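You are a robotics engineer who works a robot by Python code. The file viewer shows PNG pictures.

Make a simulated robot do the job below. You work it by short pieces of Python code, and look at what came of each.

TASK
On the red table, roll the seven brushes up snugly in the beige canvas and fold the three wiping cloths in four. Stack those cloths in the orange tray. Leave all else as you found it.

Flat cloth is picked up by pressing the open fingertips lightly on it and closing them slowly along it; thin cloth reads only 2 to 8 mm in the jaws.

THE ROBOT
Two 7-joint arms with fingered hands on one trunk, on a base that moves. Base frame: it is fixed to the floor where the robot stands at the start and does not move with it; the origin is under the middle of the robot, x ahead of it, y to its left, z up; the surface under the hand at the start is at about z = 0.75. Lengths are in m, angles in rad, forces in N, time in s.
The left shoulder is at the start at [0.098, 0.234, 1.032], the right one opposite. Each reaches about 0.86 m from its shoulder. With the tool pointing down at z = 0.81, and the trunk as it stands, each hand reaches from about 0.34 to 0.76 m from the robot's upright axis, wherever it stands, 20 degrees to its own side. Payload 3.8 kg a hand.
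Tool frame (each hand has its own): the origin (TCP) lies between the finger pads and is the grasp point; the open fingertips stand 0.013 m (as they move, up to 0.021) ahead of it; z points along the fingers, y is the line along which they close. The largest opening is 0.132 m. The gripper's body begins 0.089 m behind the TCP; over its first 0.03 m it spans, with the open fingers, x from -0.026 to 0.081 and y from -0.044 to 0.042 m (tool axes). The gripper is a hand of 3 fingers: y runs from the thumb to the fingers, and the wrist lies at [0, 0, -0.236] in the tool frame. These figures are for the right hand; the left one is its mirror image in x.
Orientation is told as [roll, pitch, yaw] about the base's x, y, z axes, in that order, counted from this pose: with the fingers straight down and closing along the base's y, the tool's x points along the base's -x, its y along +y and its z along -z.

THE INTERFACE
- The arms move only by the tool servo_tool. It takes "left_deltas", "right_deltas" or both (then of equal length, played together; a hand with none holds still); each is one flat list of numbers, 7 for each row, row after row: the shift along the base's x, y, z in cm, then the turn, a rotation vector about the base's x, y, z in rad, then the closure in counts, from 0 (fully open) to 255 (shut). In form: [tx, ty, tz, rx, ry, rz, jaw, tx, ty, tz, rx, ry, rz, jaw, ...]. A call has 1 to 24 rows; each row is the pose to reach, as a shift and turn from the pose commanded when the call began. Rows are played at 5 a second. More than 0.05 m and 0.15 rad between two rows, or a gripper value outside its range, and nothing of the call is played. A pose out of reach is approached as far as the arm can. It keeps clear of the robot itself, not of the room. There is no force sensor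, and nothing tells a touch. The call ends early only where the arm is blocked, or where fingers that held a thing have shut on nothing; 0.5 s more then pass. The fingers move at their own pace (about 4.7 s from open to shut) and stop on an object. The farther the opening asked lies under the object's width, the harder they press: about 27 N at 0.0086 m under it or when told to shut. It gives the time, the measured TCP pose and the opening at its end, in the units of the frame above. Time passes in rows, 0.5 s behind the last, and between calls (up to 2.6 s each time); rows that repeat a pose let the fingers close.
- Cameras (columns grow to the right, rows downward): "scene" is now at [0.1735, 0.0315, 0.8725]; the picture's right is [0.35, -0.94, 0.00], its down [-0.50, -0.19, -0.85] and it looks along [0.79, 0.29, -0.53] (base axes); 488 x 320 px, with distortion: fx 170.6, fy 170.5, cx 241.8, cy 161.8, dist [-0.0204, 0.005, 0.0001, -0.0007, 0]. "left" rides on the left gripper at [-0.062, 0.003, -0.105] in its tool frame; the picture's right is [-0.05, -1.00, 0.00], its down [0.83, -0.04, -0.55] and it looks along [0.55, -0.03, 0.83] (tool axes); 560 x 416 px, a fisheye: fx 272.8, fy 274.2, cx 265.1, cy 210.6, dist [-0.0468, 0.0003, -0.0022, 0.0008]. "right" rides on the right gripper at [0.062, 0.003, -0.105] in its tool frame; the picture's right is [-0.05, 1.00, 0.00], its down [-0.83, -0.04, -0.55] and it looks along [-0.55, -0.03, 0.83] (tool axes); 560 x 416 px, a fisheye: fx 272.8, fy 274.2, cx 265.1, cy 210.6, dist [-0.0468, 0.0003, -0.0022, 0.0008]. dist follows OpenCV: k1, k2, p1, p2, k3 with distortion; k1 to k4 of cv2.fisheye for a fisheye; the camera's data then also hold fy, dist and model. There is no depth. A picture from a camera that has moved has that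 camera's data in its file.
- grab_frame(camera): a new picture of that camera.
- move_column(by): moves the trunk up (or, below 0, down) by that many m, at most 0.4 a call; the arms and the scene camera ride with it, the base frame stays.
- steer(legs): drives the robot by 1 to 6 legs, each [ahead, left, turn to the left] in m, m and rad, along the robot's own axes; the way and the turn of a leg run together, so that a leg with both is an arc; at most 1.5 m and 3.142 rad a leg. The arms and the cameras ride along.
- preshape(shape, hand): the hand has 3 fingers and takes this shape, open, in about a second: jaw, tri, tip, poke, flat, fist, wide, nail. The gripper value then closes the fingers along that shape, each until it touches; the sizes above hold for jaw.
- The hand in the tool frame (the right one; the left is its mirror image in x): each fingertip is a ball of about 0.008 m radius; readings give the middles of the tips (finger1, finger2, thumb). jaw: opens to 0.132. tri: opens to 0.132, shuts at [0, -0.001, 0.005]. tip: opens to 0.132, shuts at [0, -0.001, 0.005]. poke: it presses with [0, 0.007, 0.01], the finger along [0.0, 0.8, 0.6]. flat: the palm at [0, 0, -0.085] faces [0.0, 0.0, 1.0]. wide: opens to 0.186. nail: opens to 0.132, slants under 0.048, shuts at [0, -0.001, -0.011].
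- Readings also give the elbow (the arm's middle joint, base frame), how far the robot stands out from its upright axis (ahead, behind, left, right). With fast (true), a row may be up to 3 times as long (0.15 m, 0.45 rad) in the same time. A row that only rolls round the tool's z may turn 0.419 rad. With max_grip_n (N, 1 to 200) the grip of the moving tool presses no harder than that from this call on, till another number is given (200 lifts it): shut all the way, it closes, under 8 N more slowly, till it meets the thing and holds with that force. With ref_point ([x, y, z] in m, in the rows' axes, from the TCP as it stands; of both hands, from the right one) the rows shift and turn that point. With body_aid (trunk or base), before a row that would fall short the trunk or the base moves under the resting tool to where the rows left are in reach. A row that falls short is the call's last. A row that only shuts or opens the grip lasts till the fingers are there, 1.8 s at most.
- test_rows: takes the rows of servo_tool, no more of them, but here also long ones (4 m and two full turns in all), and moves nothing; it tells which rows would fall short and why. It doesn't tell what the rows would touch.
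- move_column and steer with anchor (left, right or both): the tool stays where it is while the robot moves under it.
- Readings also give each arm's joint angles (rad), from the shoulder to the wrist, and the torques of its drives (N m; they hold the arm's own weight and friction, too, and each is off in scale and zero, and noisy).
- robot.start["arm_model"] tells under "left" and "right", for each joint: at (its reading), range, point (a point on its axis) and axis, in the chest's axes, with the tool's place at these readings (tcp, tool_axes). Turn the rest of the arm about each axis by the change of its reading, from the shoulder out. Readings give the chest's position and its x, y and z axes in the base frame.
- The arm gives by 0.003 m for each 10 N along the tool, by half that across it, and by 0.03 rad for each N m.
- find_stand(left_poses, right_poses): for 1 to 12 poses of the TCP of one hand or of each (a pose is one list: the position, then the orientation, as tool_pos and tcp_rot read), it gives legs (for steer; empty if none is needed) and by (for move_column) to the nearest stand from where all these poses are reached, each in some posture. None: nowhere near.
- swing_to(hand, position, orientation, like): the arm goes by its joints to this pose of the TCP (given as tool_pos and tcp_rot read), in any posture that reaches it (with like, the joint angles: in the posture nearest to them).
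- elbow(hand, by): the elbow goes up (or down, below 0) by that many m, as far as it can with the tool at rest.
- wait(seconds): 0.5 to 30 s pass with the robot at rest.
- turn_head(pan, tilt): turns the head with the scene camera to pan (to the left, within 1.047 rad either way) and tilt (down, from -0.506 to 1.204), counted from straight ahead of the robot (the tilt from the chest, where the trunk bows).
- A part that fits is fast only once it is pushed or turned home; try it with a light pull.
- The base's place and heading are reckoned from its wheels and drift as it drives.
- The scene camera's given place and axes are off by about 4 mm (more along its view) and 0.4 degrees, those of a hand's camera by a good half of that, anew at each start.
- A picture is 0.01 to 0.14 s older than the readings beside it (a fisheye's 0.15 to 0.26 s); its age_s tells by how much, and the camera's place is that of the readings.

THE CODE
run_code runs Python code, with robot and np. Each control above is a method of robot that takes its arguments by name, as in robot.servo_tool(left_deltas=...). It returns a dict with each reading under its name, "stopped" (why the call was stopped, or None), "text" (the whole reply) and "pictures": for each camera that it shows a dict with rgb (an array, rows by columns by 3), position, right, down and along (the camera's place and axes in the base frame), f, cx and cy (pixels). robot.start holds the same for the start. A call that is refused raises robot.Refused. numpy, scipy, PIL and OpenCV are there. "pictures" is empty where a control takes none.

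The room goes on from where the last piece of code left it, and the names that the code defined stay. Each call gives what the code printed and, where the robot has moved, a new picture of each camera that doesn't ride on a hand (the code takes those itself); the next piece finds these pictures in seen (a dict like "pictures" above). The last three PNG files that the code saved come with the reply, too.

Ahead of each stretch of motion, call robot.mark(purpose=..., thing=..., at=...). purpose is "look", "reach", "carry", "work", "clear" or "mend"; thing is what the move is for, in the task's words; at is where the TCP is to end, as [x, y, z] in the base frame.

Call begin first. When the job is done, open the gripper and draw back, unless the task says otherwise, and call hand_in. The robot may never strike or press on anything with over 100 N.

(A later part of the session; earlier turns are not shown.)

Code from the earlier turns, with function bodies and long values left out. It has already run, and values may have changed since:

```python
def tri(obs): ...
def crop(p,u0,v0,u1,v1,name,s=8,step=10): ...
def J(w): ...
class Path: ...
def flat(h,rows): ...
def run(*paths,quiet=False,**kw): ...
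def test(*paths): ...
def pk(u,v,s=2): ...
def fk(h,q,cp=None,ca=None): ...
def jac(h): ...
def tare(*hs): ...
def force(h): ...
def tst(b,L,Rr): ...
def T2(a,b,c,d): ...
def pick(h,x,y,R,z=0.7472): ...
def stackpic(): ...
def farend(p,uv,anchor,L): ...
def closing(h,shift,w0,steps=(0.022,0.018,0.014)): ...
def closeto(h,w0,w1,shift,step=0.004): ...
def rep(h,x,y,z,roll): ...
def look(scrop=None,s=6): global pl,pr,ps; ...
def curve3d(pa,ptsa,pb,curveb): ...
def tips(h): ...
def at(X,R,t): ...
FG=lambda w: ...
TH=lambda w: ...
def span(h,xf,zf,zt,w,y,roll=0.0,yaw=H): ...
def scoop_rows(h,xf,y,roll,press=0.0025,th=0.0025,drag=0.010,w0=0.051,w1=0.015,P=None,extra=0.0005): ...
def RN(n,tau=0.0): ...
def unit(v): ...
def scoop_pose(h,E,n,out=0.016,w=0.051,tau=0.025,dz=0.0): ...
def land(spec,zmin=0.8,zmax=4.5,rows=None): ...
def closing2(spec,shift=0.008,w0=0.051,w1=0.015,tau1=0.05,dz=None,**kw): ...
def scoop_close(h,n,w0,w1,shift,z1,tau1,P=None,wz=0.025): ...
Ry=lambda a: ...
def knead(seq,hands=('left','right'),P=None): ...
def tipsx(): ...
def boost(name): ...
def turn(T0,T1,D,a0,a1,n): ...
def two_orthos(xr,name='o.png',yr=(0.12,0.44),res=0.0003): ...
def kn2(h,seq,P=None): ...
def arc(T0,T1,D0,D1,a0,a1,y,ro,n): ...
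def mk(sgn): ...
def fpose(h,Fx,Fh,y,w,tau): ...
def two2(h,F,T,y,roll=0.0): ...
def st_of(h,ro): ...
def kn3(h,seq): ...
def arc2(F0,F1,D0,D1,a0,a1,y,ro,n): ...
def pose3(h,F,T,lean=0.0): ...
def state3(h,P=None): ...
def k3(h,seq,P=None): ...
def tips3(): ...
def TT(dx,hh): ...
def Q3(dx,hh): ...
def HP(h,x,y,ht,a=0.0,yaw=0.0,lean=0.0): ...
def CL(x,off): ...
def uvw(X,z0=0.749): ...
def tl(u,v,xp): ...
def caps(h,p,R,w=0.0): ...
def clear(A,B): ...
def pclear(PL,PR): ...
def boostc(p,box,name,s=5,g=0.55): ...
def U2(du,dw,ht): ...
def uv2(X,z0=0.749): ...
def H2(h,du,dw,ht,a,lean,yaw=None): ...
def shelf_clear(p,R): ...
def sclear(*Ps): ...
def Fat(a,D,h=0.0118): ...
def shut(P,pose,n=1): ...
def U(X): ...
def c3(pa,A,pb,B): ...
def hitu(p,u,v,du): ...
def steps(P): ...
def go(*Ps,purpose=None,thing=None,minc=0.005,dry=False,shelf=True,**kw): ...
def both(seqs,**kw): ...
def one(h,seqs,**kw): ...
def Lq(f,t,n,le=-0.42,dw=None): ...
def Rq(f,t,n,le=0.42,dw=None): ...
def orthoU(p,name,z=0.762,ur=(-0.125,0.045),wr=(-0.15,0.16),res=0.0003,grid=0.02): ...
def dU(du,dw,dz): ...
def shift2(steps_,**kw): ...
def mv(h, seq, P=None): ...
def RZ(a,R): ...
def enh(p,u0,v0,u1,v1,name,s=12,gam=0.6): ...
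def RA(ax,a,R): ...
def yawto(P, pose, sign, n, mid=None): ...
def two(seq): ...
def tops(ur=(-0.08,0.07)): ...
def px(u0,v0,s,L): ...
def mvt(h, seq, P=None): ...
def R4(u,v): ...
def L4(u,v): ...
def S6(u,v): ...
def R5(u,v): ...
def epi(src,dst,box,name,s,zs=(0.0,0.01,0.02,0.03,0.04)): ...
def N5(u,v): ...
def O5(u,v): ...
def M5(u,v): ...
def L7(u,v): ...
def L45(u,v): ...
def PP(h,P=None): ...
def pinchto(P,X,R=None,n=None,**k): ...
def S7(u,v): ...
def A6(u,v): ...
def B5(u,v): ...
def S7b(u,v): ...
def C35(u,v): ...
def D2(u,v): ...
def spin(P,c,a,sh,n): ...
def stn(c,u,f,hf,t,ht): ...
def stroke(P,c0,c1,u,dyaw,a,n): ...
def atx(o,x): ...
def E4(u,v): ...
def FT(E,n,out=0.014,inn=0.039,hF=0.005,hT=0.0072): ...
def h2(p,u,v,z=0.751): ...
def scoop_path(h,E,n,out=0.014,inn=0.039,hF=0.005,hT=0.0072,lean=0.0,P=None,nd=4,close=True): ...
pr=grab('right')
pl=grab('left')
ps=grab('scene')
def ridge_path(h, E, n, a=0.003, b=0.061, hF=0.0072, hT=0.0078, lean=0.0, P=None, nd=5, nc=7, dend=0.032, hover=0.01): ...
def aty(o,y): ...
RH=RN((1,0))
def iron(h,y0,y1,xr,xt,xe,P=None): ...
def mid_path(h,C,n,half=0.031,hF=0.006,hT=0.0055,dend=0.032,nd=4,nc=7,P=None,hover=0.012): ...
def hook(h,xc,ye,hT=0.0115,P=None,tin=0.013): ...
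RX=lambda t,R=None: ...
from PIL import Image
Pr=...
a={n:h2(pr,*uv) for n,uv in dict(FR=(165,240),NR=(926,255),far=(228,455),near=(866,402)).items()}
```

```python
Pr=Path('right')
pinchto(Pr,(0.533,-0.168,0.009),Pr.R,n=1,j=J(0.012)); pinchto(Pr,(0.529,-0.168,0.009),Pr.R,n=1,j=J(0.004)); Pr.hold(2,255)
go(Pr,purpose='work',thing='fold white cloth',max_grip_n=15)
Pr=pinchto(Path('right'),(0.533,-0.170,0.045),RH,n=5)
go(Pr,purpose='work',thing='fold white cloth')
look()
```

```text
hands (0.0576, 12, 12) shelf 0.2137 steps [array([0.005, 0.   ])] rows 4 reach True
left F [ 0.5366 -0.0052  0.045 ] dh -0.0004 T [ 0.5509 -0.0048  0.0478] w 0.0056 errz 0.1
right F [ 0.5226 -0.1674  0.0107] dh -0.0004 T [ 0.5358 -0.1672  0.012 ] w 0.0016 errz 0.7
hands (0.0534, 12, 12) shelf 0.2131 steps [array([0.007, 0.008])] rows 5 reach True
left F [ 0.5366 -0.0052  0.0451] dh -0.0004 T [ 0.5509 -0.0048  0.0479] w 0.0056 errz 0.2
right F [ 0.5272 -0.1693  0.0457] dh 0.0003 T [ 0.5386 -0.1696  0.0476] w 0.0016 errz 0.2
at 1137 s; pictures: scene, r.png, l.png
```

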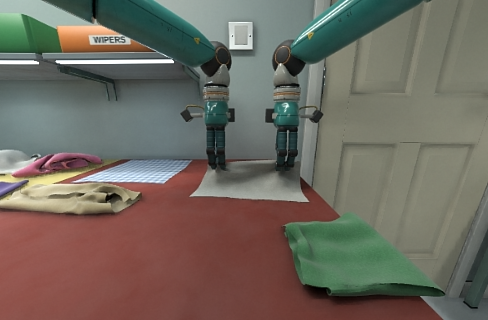

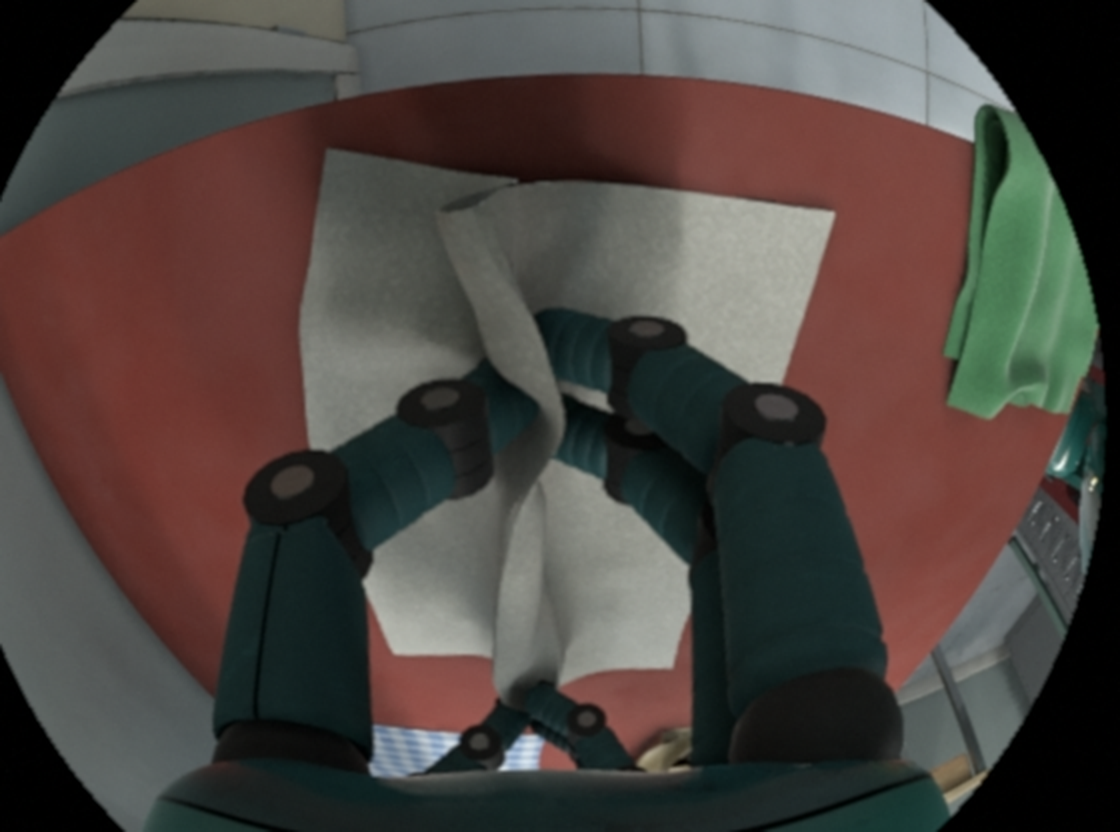

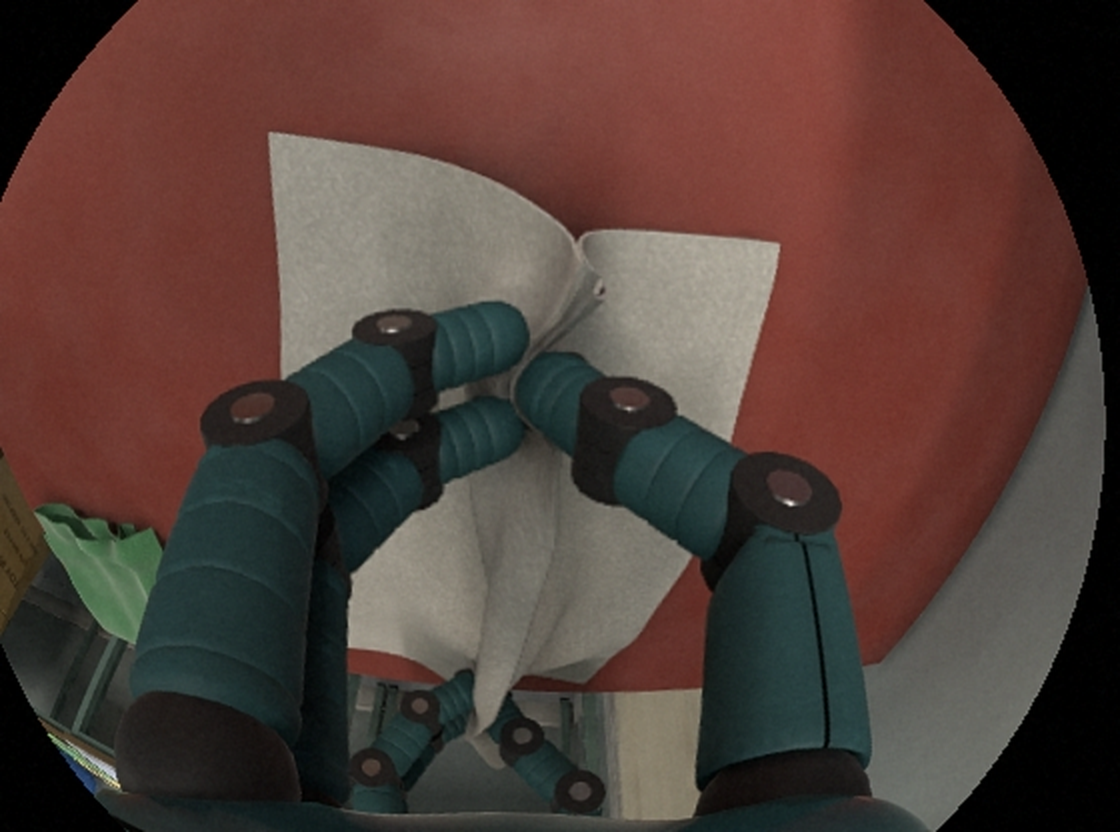

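```python
Pr=Path('right'); Pl=Path('left')
pinchto(Pr,(0.540,-0.172,0.10),RH,n=6); pinchto(Pl,(0.546,-0.005,0.108),RH,n=6)
pinchto(Pr,(0.55,-0.180,0.137),RH,n=4); pinchto(Pl,(0.552,-0.012,0.15),RH,n=4)
pinchto(Pr,(0.565,-0.219,0.137),RH,n=5); pinchto(Pl,(0.567,-0.051,0.15),RH,n=5)
go(Pr,Pl,purpose='work',thing='fold white cloth')
look()
Image.fromarray(ps['rgb'][90:220,190:350]).resize((1280,1040),Image.LANCZOS).save('a.png')
```

```text
hands (0.054, 12, 12) shelf 0.0513 steps [array([0.01, 0.  ]), array([0.011, 0.   ])] rows 15 reach True
left F [ 0.5586 -0.0516  0.1498] dh -0.0002 T [ 0.573  -0.0511  0.1526] w 0.0054 errz -0.1
right F [ 0.559  -0.2181  0.1378] dh 0.0002 T [ 0.5703 -0.2184  0.1397] w 0.0016 errz 0.3
at 1141 s; pictures: scene, r.png, l.png, a.png
```

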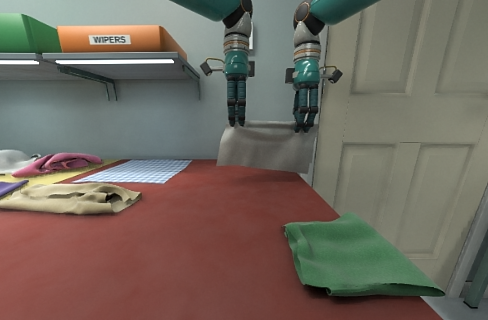

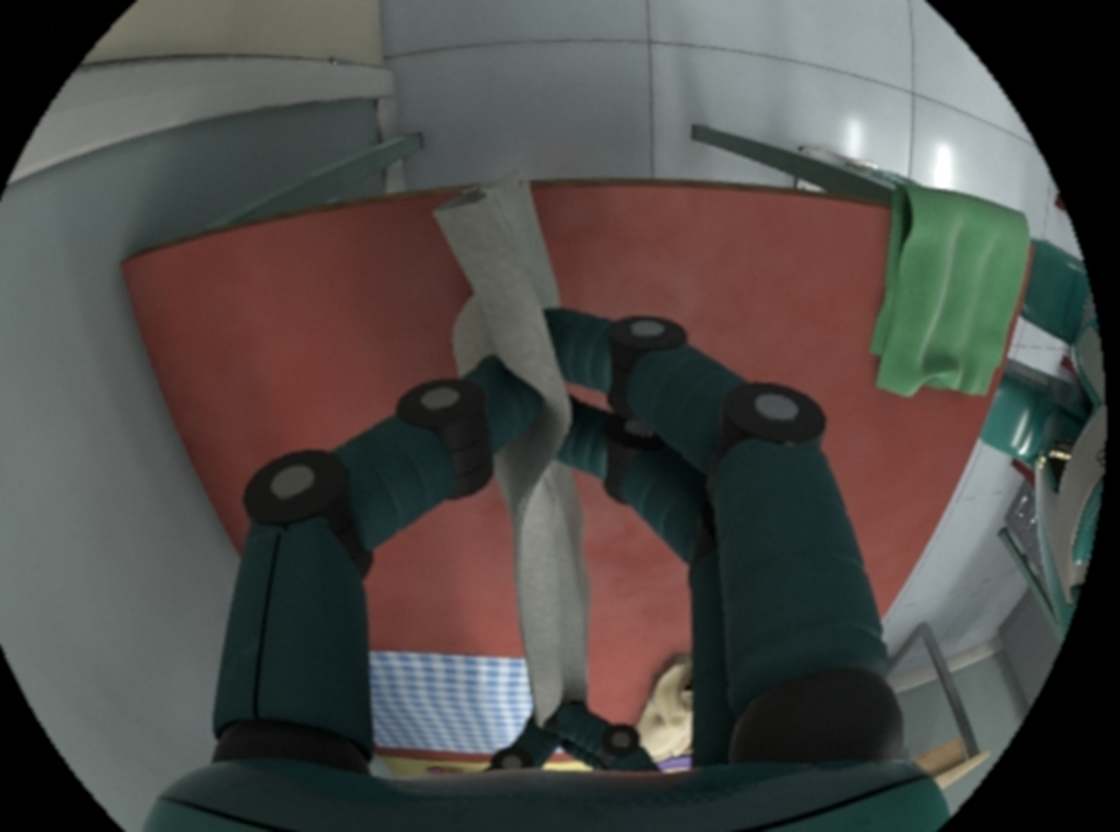

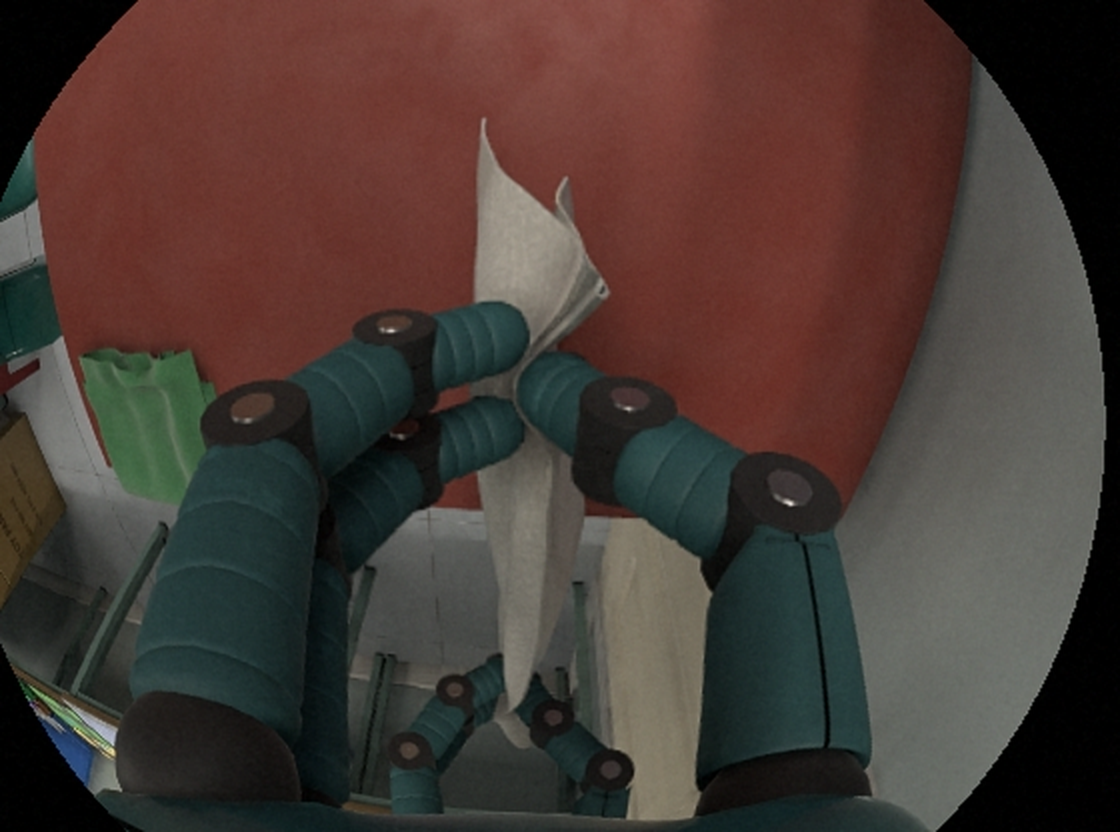

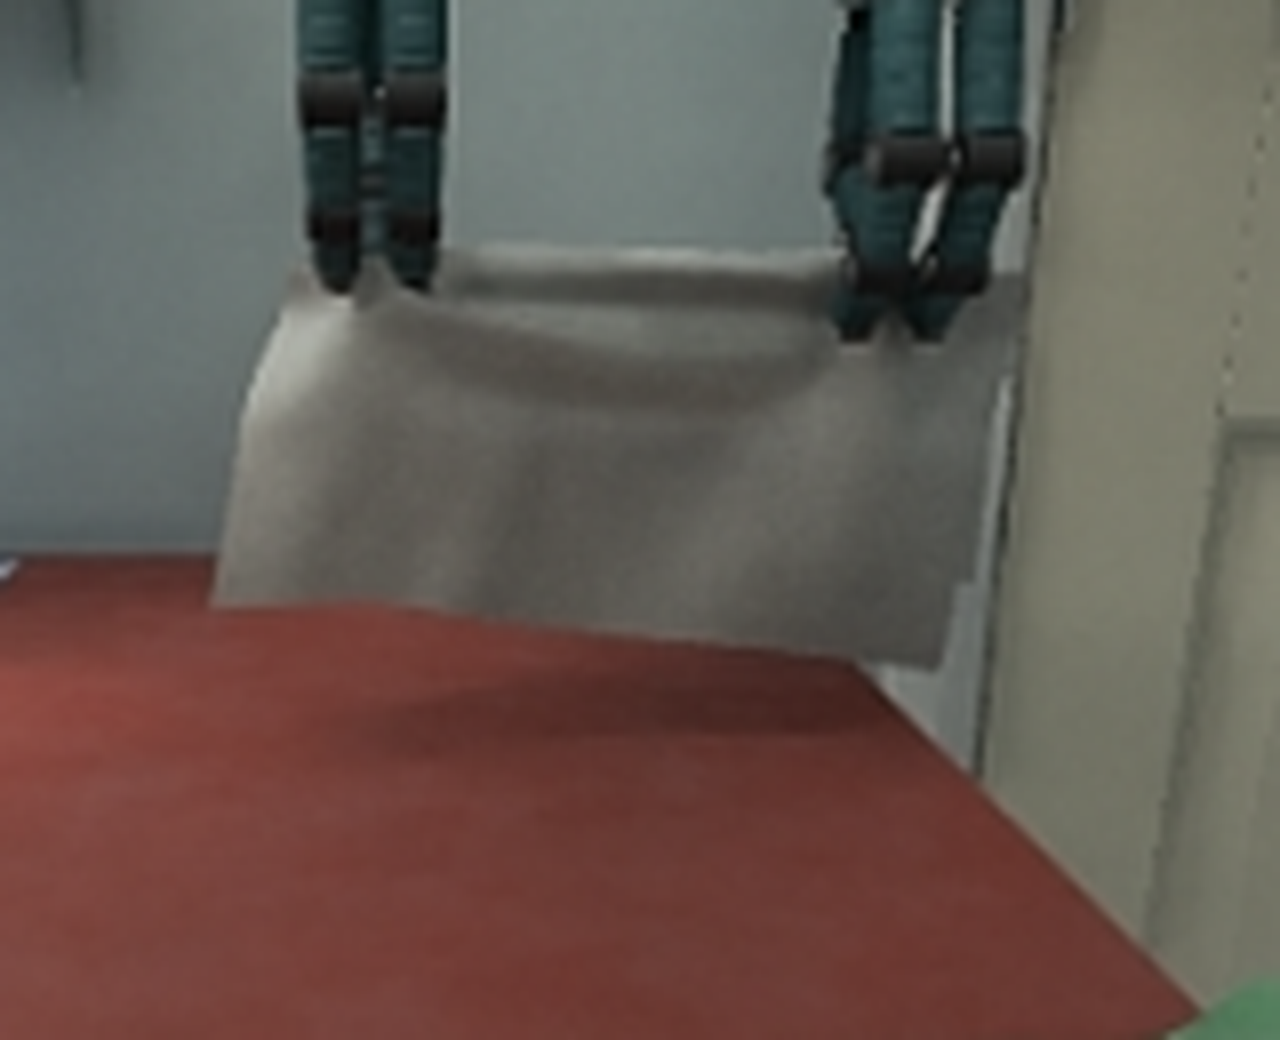

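```python
print('near L',tri([(ps,216.0,165.3),(pl,242,60)]))
print('near R',atx((ps,307.0,173.0),0.567),'far R',atx((ps,310.5,162.3),0.572))
print('crest R',atx((ps,317.3,123.8),0.585), 'crest mid',atx((ps,270,120.3),0.567))
for z in (0.79,0.80,0.81,0.82): print(z,'farL',h2(pl,567,178,z).round(3),'nearL',h2(pl,484,120,z).round(3))
crop(pr,205,75,295,165,'b.png',s=10)
crop(ps,296,115,326,180,'a.png',s=16,step=5)
crop(ps,208,115,238,175,'c.png',s=16,step=5)
```

```text
near L (array([0.54586618, 0.0014234 , 0.79423796]), [0.0025927048272223856, 0.002592704827222403])
near R [ 0.567      -0.24468877  0.76657536] far R [ 0.572      -0.2533657   0.79539656]
crest R [ 0.585      -0.26660147  0.89713107] crest mid [ 0.567      -0.13803222  0.9059604 ]
0.79 farL [ 0.579 -0.018  0.79 ] nearL [0.545 0.004 0.79 ]
0.8 farL [ 0.578 -0.017  0.8  ] nearL [0.546 0.004 0.8  ]
0.81 farL [ 0.577 -0.016  0.81 ] nearL [0.547 0.004 0.81 ]
0.82 farL [ 0.576 -0.014  0.82 ] nearL [0.548 0.005 0.82 ]
at 1141 s; pictures: b.png, a.png, c.png
```

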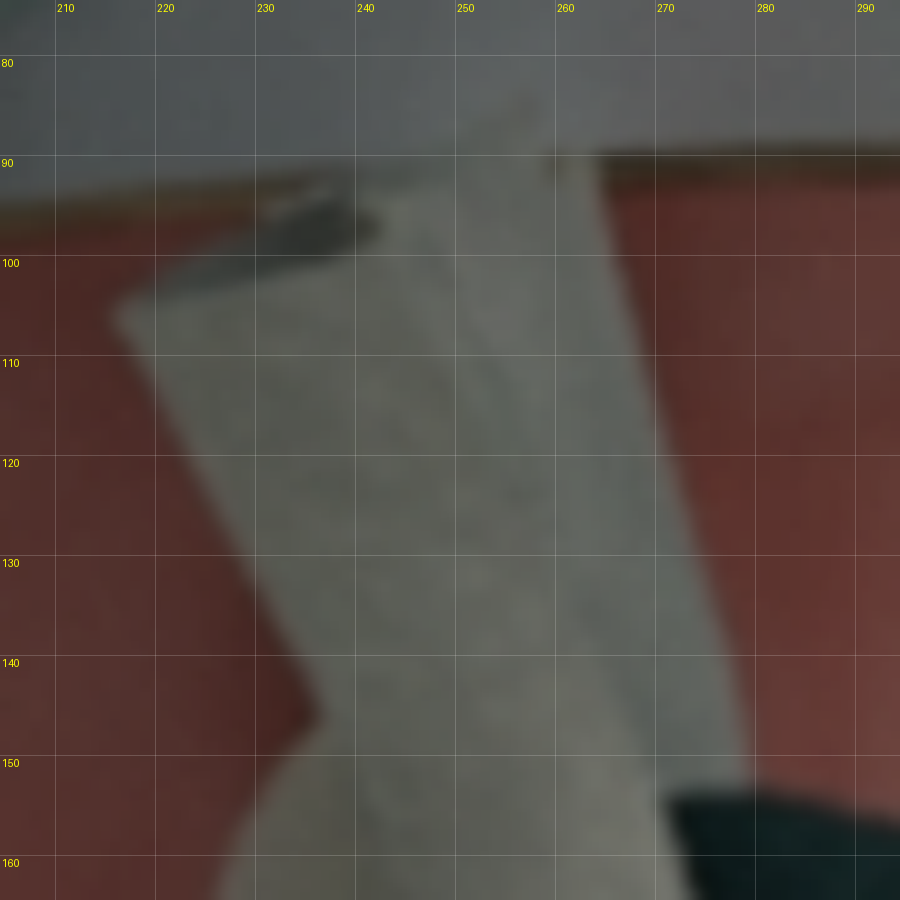

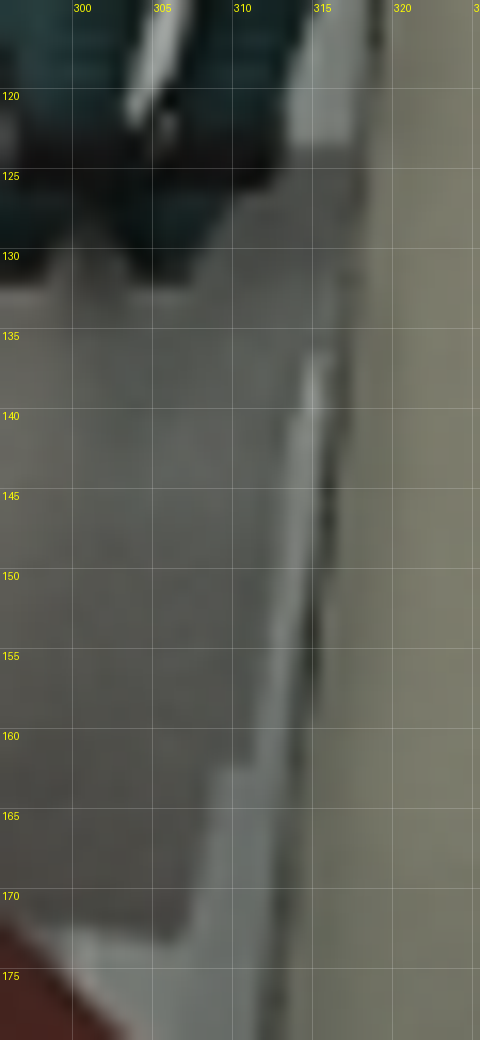

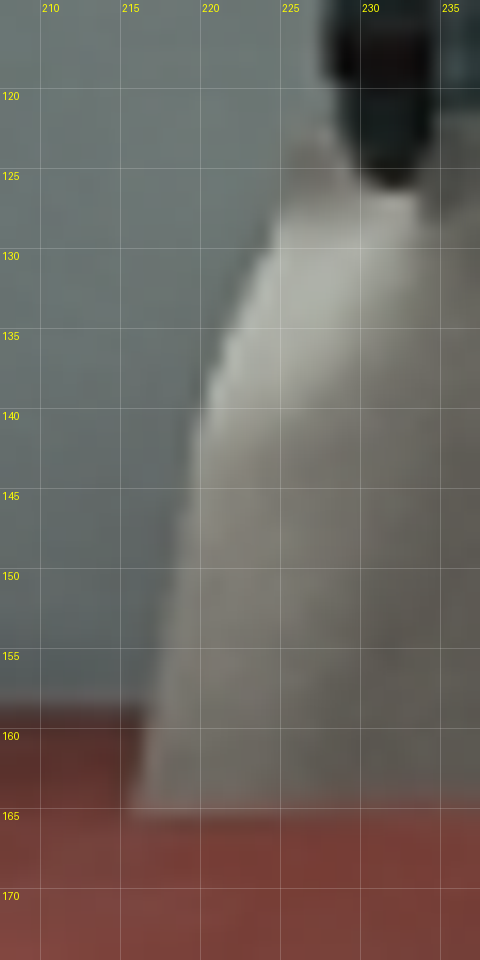

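```python
x0=0.444
def laypath(h,y,x0,dh=0.0,dx=0.0):
    P=Path(h); RT=lambda t: RA([0,1,0],t,RH)
    pinchto(P,(x0+0.124,y,0.128+dh),RH,n=4)
    pinchto(P,(x0+0.107+dx,y,0.102+dh),RH,n=4)
    pinchto(P,(x0+0.037+dx,y,0.042+dh/2),RT(-0.3),n=9)
    pinchto(P,(x0+dx,y,0.020),RT(-0.55),n=6)
    return P
Pr=laypath('right',-0.221,x0,0.002,-0.002); Pl=laypath('left',-0.052,x0,0.0,0.002)
go(Pr,Pl,purpose='work',thing='fold white cloth')
look()
```

```text
hands (0.0565, 12, 12) shelf 0.0877 steps [array([0.01 , 0.042]), array([0.01 , 0.042])] rows 23 reach True
left F [ 0.4398 -0.053   0.0168] dh 0.0 T [ 0.4504 -0.0528  0.0261] w 0.0052 errz 0.6
right F [ 0.4361 -0.2205  0.0166] dh -0.0003 T [ 0.4454 -0.2208  0.0243] w 0.0016 errz -0.2
at 1146 s; pictures: scene, r.png, l.png
```

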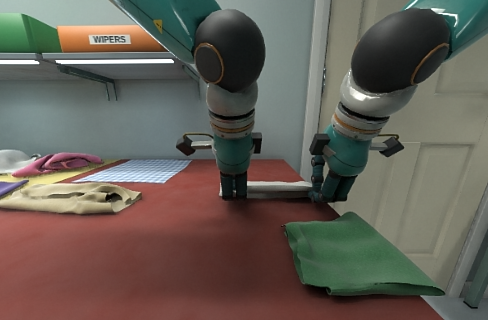

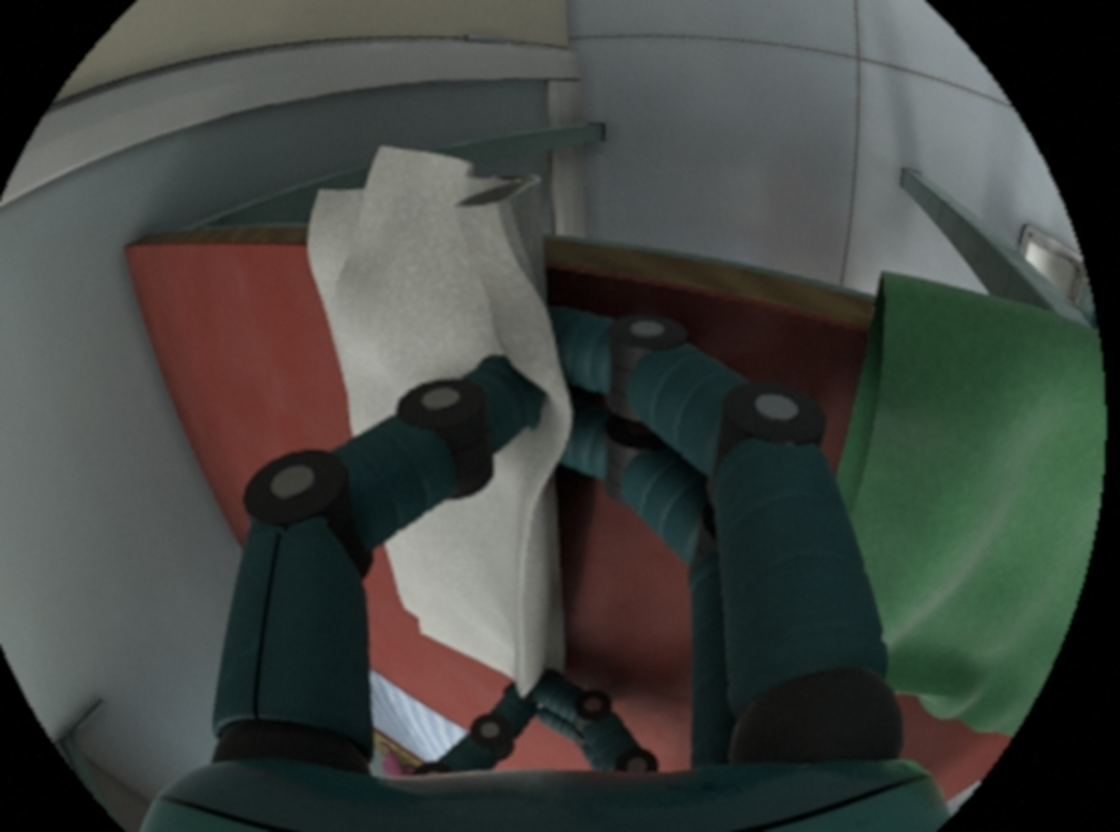

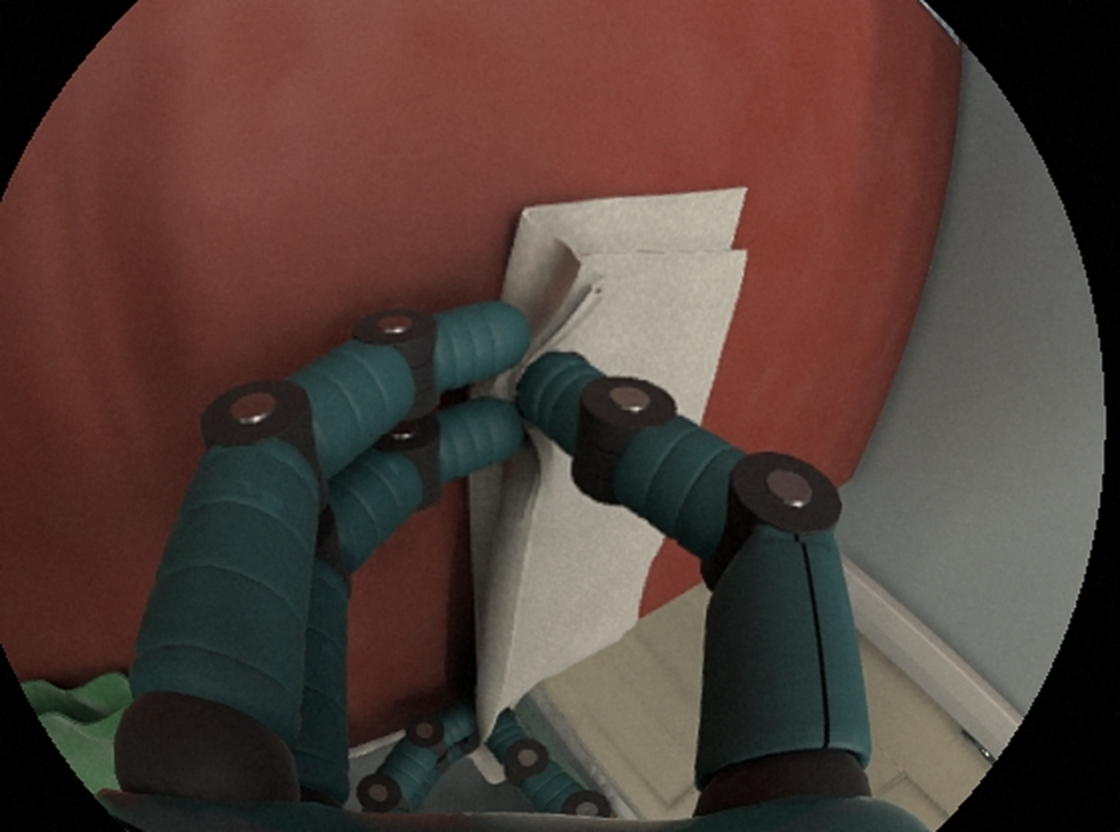

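```python
def relpath(h,y,x0):
    return k3(h,[((x0-0.010,y,0.0155),(x0+0.022,y,0.036),0,4),((x0-0.040,y,0.018),(x0-0.002,y,0.044),0,5),((x0-0.040,y,0.06),(x0+0.005,y,0.07),0,4),((x0+0.015,y,0.10),(x0+0.065,y,0.10),0,5)])
Pr=relpath('right',-0.221,x0-0.002); Pl=relpath('left',-0.052,x0+0.002)
go(Pr,Pl,purpose='clear',thing='white cloth')
look()
```

```text
hands (0.0571, 12, 12) shelf 0.1192 steps [array([0.014, 0.096]), array([0.014, 0.096])] rows 18 reach True
left F [ 0.4611 -0.052   0.0995] dh -0.0001 T [ 0.5108 -0.0517  0.1004] w 0.032 errz 0.2
right F [ 0.4574 -0.2211  0.1003] dh 0.0006 T [ 0.5076 -0.2207  0.1001] w 0.0311 errz 0.3
at 1150 s; pictures: scene, r.png, l.png
```

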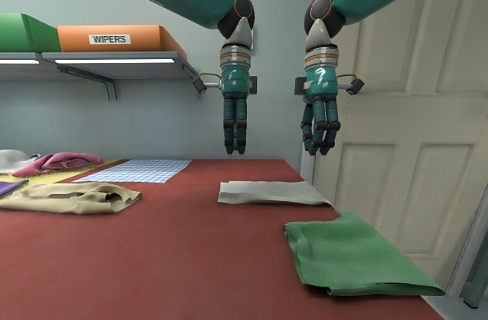

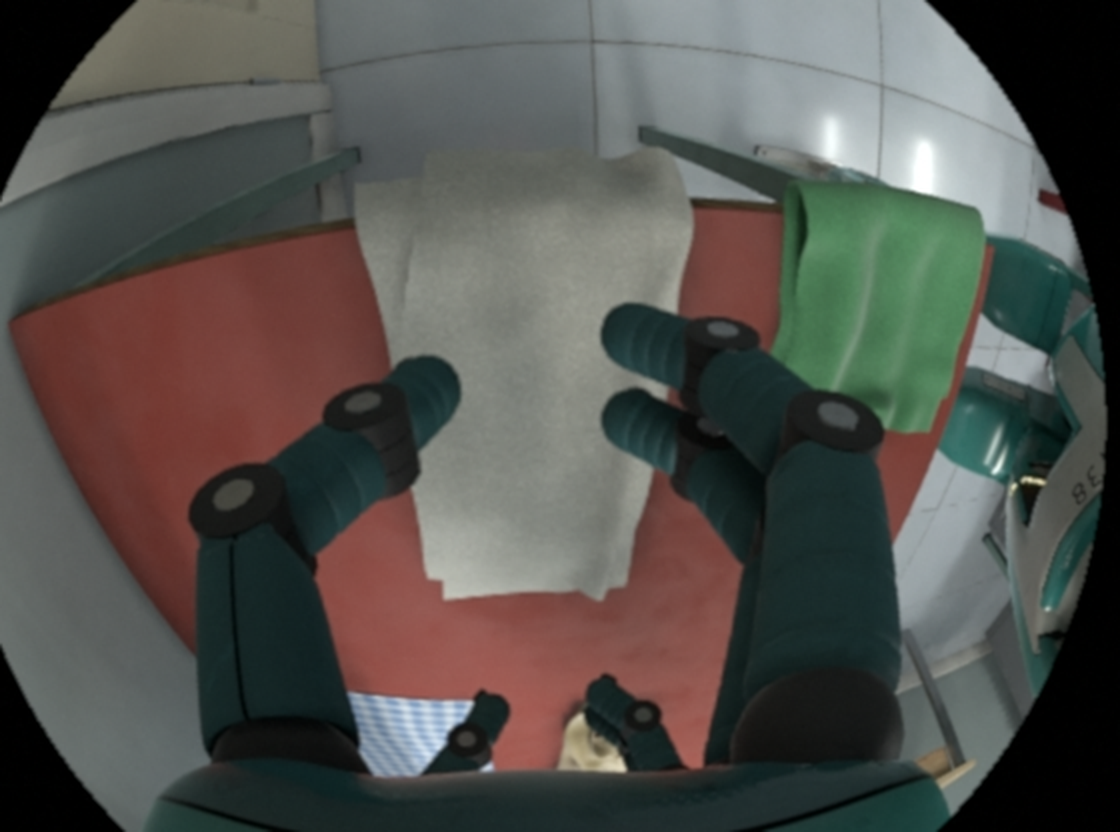

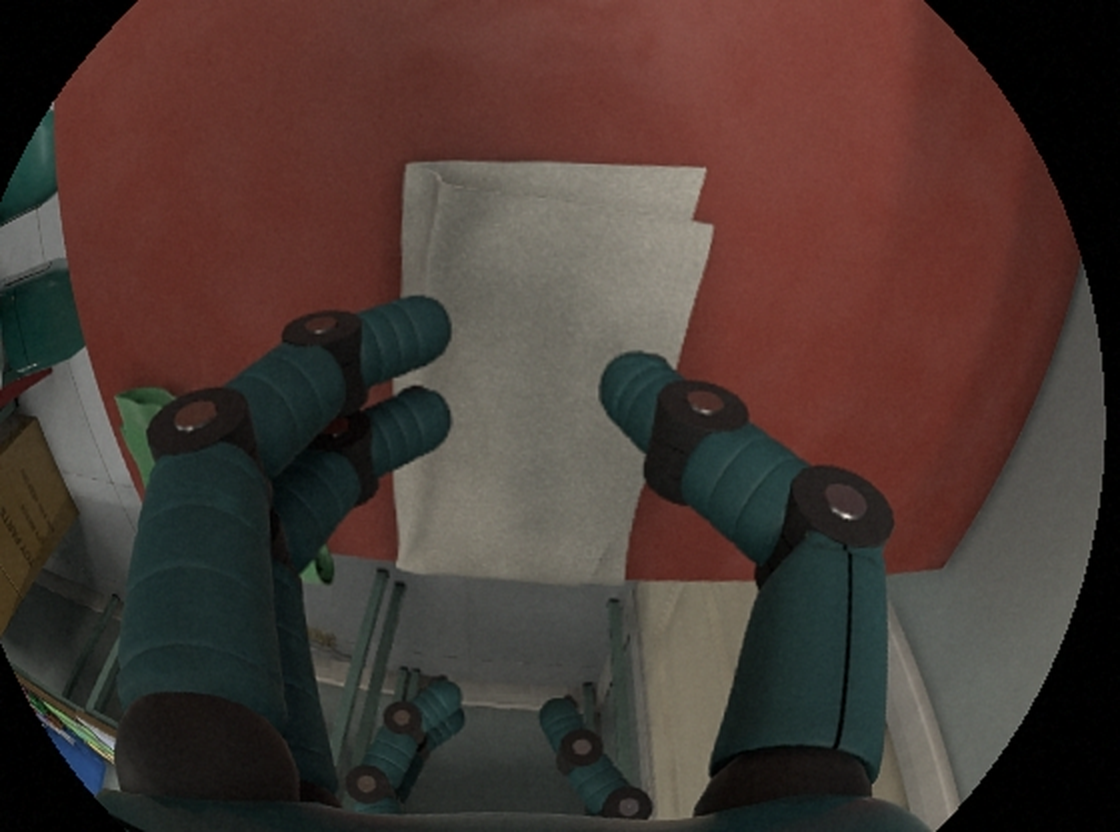

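```python
for n,(u,v,z) in dict(botFR=(355,185,0.745),topFR=(428,153,0.744),spR=(665,150,0.745),sp_edge=(693,215,0.753),bot_edge=(356,225,0.751),topFL=(427,578,0.753),botFL=(443,599,0.751),spL=(627,587,0.752),sp_mid=(655,470,0.752),top_mid=(402,330,0.753)).items(): print('R',n,h2(pr,u,v,z).round(4))
for n,(u,v,z) in dict(botFL=(706,168,0.749),topFL=(713,225,0.750),spL=(405,164,0.749),sp_mid=(393,385,0.749),spR=(398,565,0.749),farR=(626,578,0.749)).items(): print('L',n,h2(pl,u,v,z).round(4))
crop(pr,165,60,360,130,'a.png',s=7)
Image.fromarray(ps['rgb'][165:220,205:350]).resize((1305,495),Image.LANCZOS).save('b.png')
crop(pl,190,70,370,140,'c.png',s=7)
```

```text
R botFR [ 0.5479 -0.2589  0.745 ]
R topFR [ 0.5169 -0.2678  0.744 ]
R spR [ 0.4235 -0.265   0.745 ]
R sp_edge [ 0.4137 -0.2392  0.753 ]
R bot_edge [ 0.5481 -0.243   0.751 ]
R topFL [ 0.5504 -0.0404  0.753 ]
R botFL [ 0.5448 -0.0173  0.751 ]
R spL [ 0.4307 -0.0198  0.752 ]
R sp_mid [ 0.4223 -0.1115  0.752 ]
R top_mid [ 0.5351 -0.1958  0.753 ]
L botFL [ 0.547  -0.0074  0.749 ]
L topFL [ 0.5529 -0.0301  0.75  ]
L spL [ 0.4316 -0.0145  0.749 ]
L sp_mid [ 0.4225 -0.1138  0.749 ]
L spR [ 0.4123 -0.2378  0.749 ]
L farR [ 0.5486 -0.2354  0.749 ]
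at 1150 s; pictures: a.png, b.png, c.png
```

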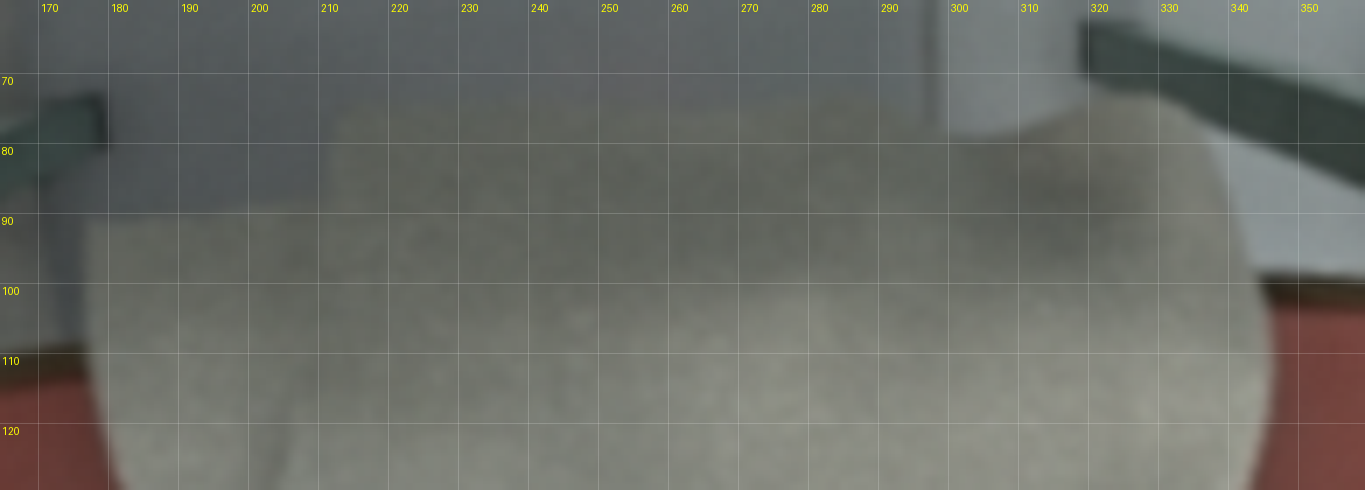

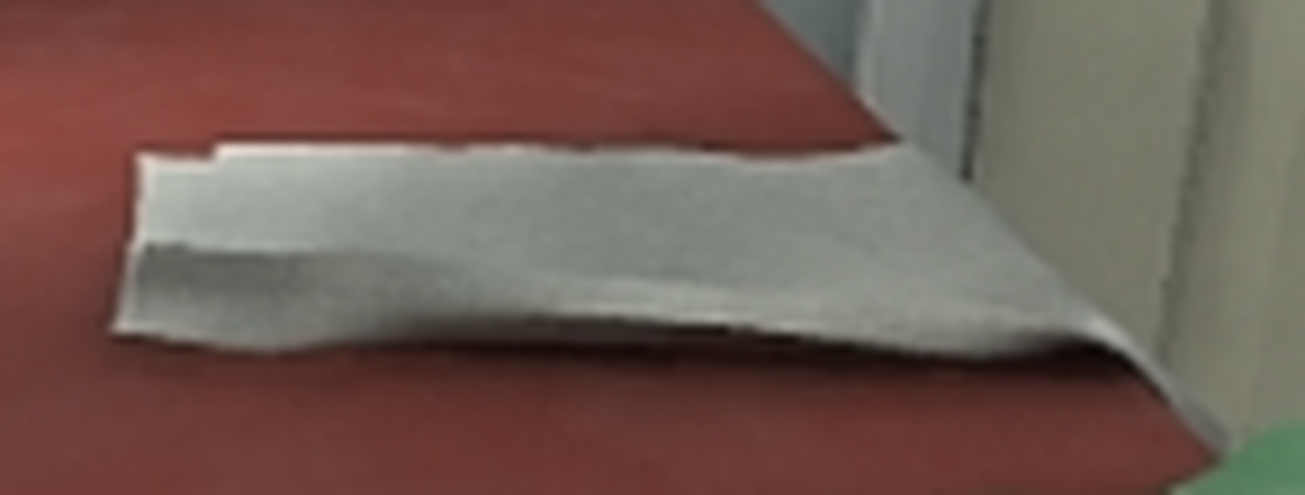

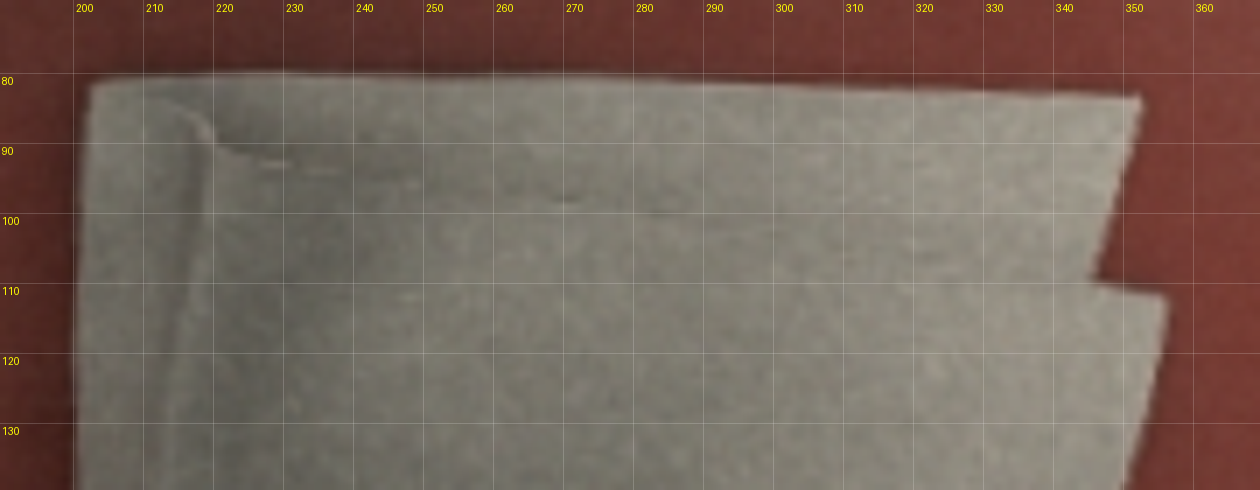

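```python
print(tri([(ps,341.1,214.7),(pr,332.5,75)]))
xc=0.473
Pl=k3('left',[((0.36,0.21,0.13),(0.41,0.21,0.13),0,12)])
Pr=Path('right')
yawto(Pr,pose3('right',(xc,-0.297,0.024),(xc,-0.234,0.046)),+1,13)
k3('right',[((xc,-0.300,-0.038),(xc,-0.240,0.024),0,6),((xc,-0.2575,-0.043),(xc,-0.234,0.019),0,6)],Pr)
go(Pr,Pl,purpose='reach',thing='white cloth, right end',max_grip_n=10)
look()
Image.fromarray(ps['rgb'][150:250,270:420]).resize((1200,800),Image.LANCZOS).save('a.png')
```

```text
(array([ 0.41968719, -0.26224469,  0.72805389]), [0.001578609884823216, 0.0015786098848231255])
hands (0.0799, 12, 12) shelf 0.093 steps [array([0.009, 0.124]), array([0.024, 0.   ])] rows 25 reach True
left F [0.3601 0.2097 0.129 ] dh -0.0001 T [0.4098 0.2102 0.1297] w 0.0322 errz -0.4
right F [ 0.4736 -0.2569 -0.0424] dh 0.0009 T [ 0.4738 -0.2343  0.0201] w 0.049 errz 0.5
at 1156 s; pictures: scene, r.png, l.png, a.png
```

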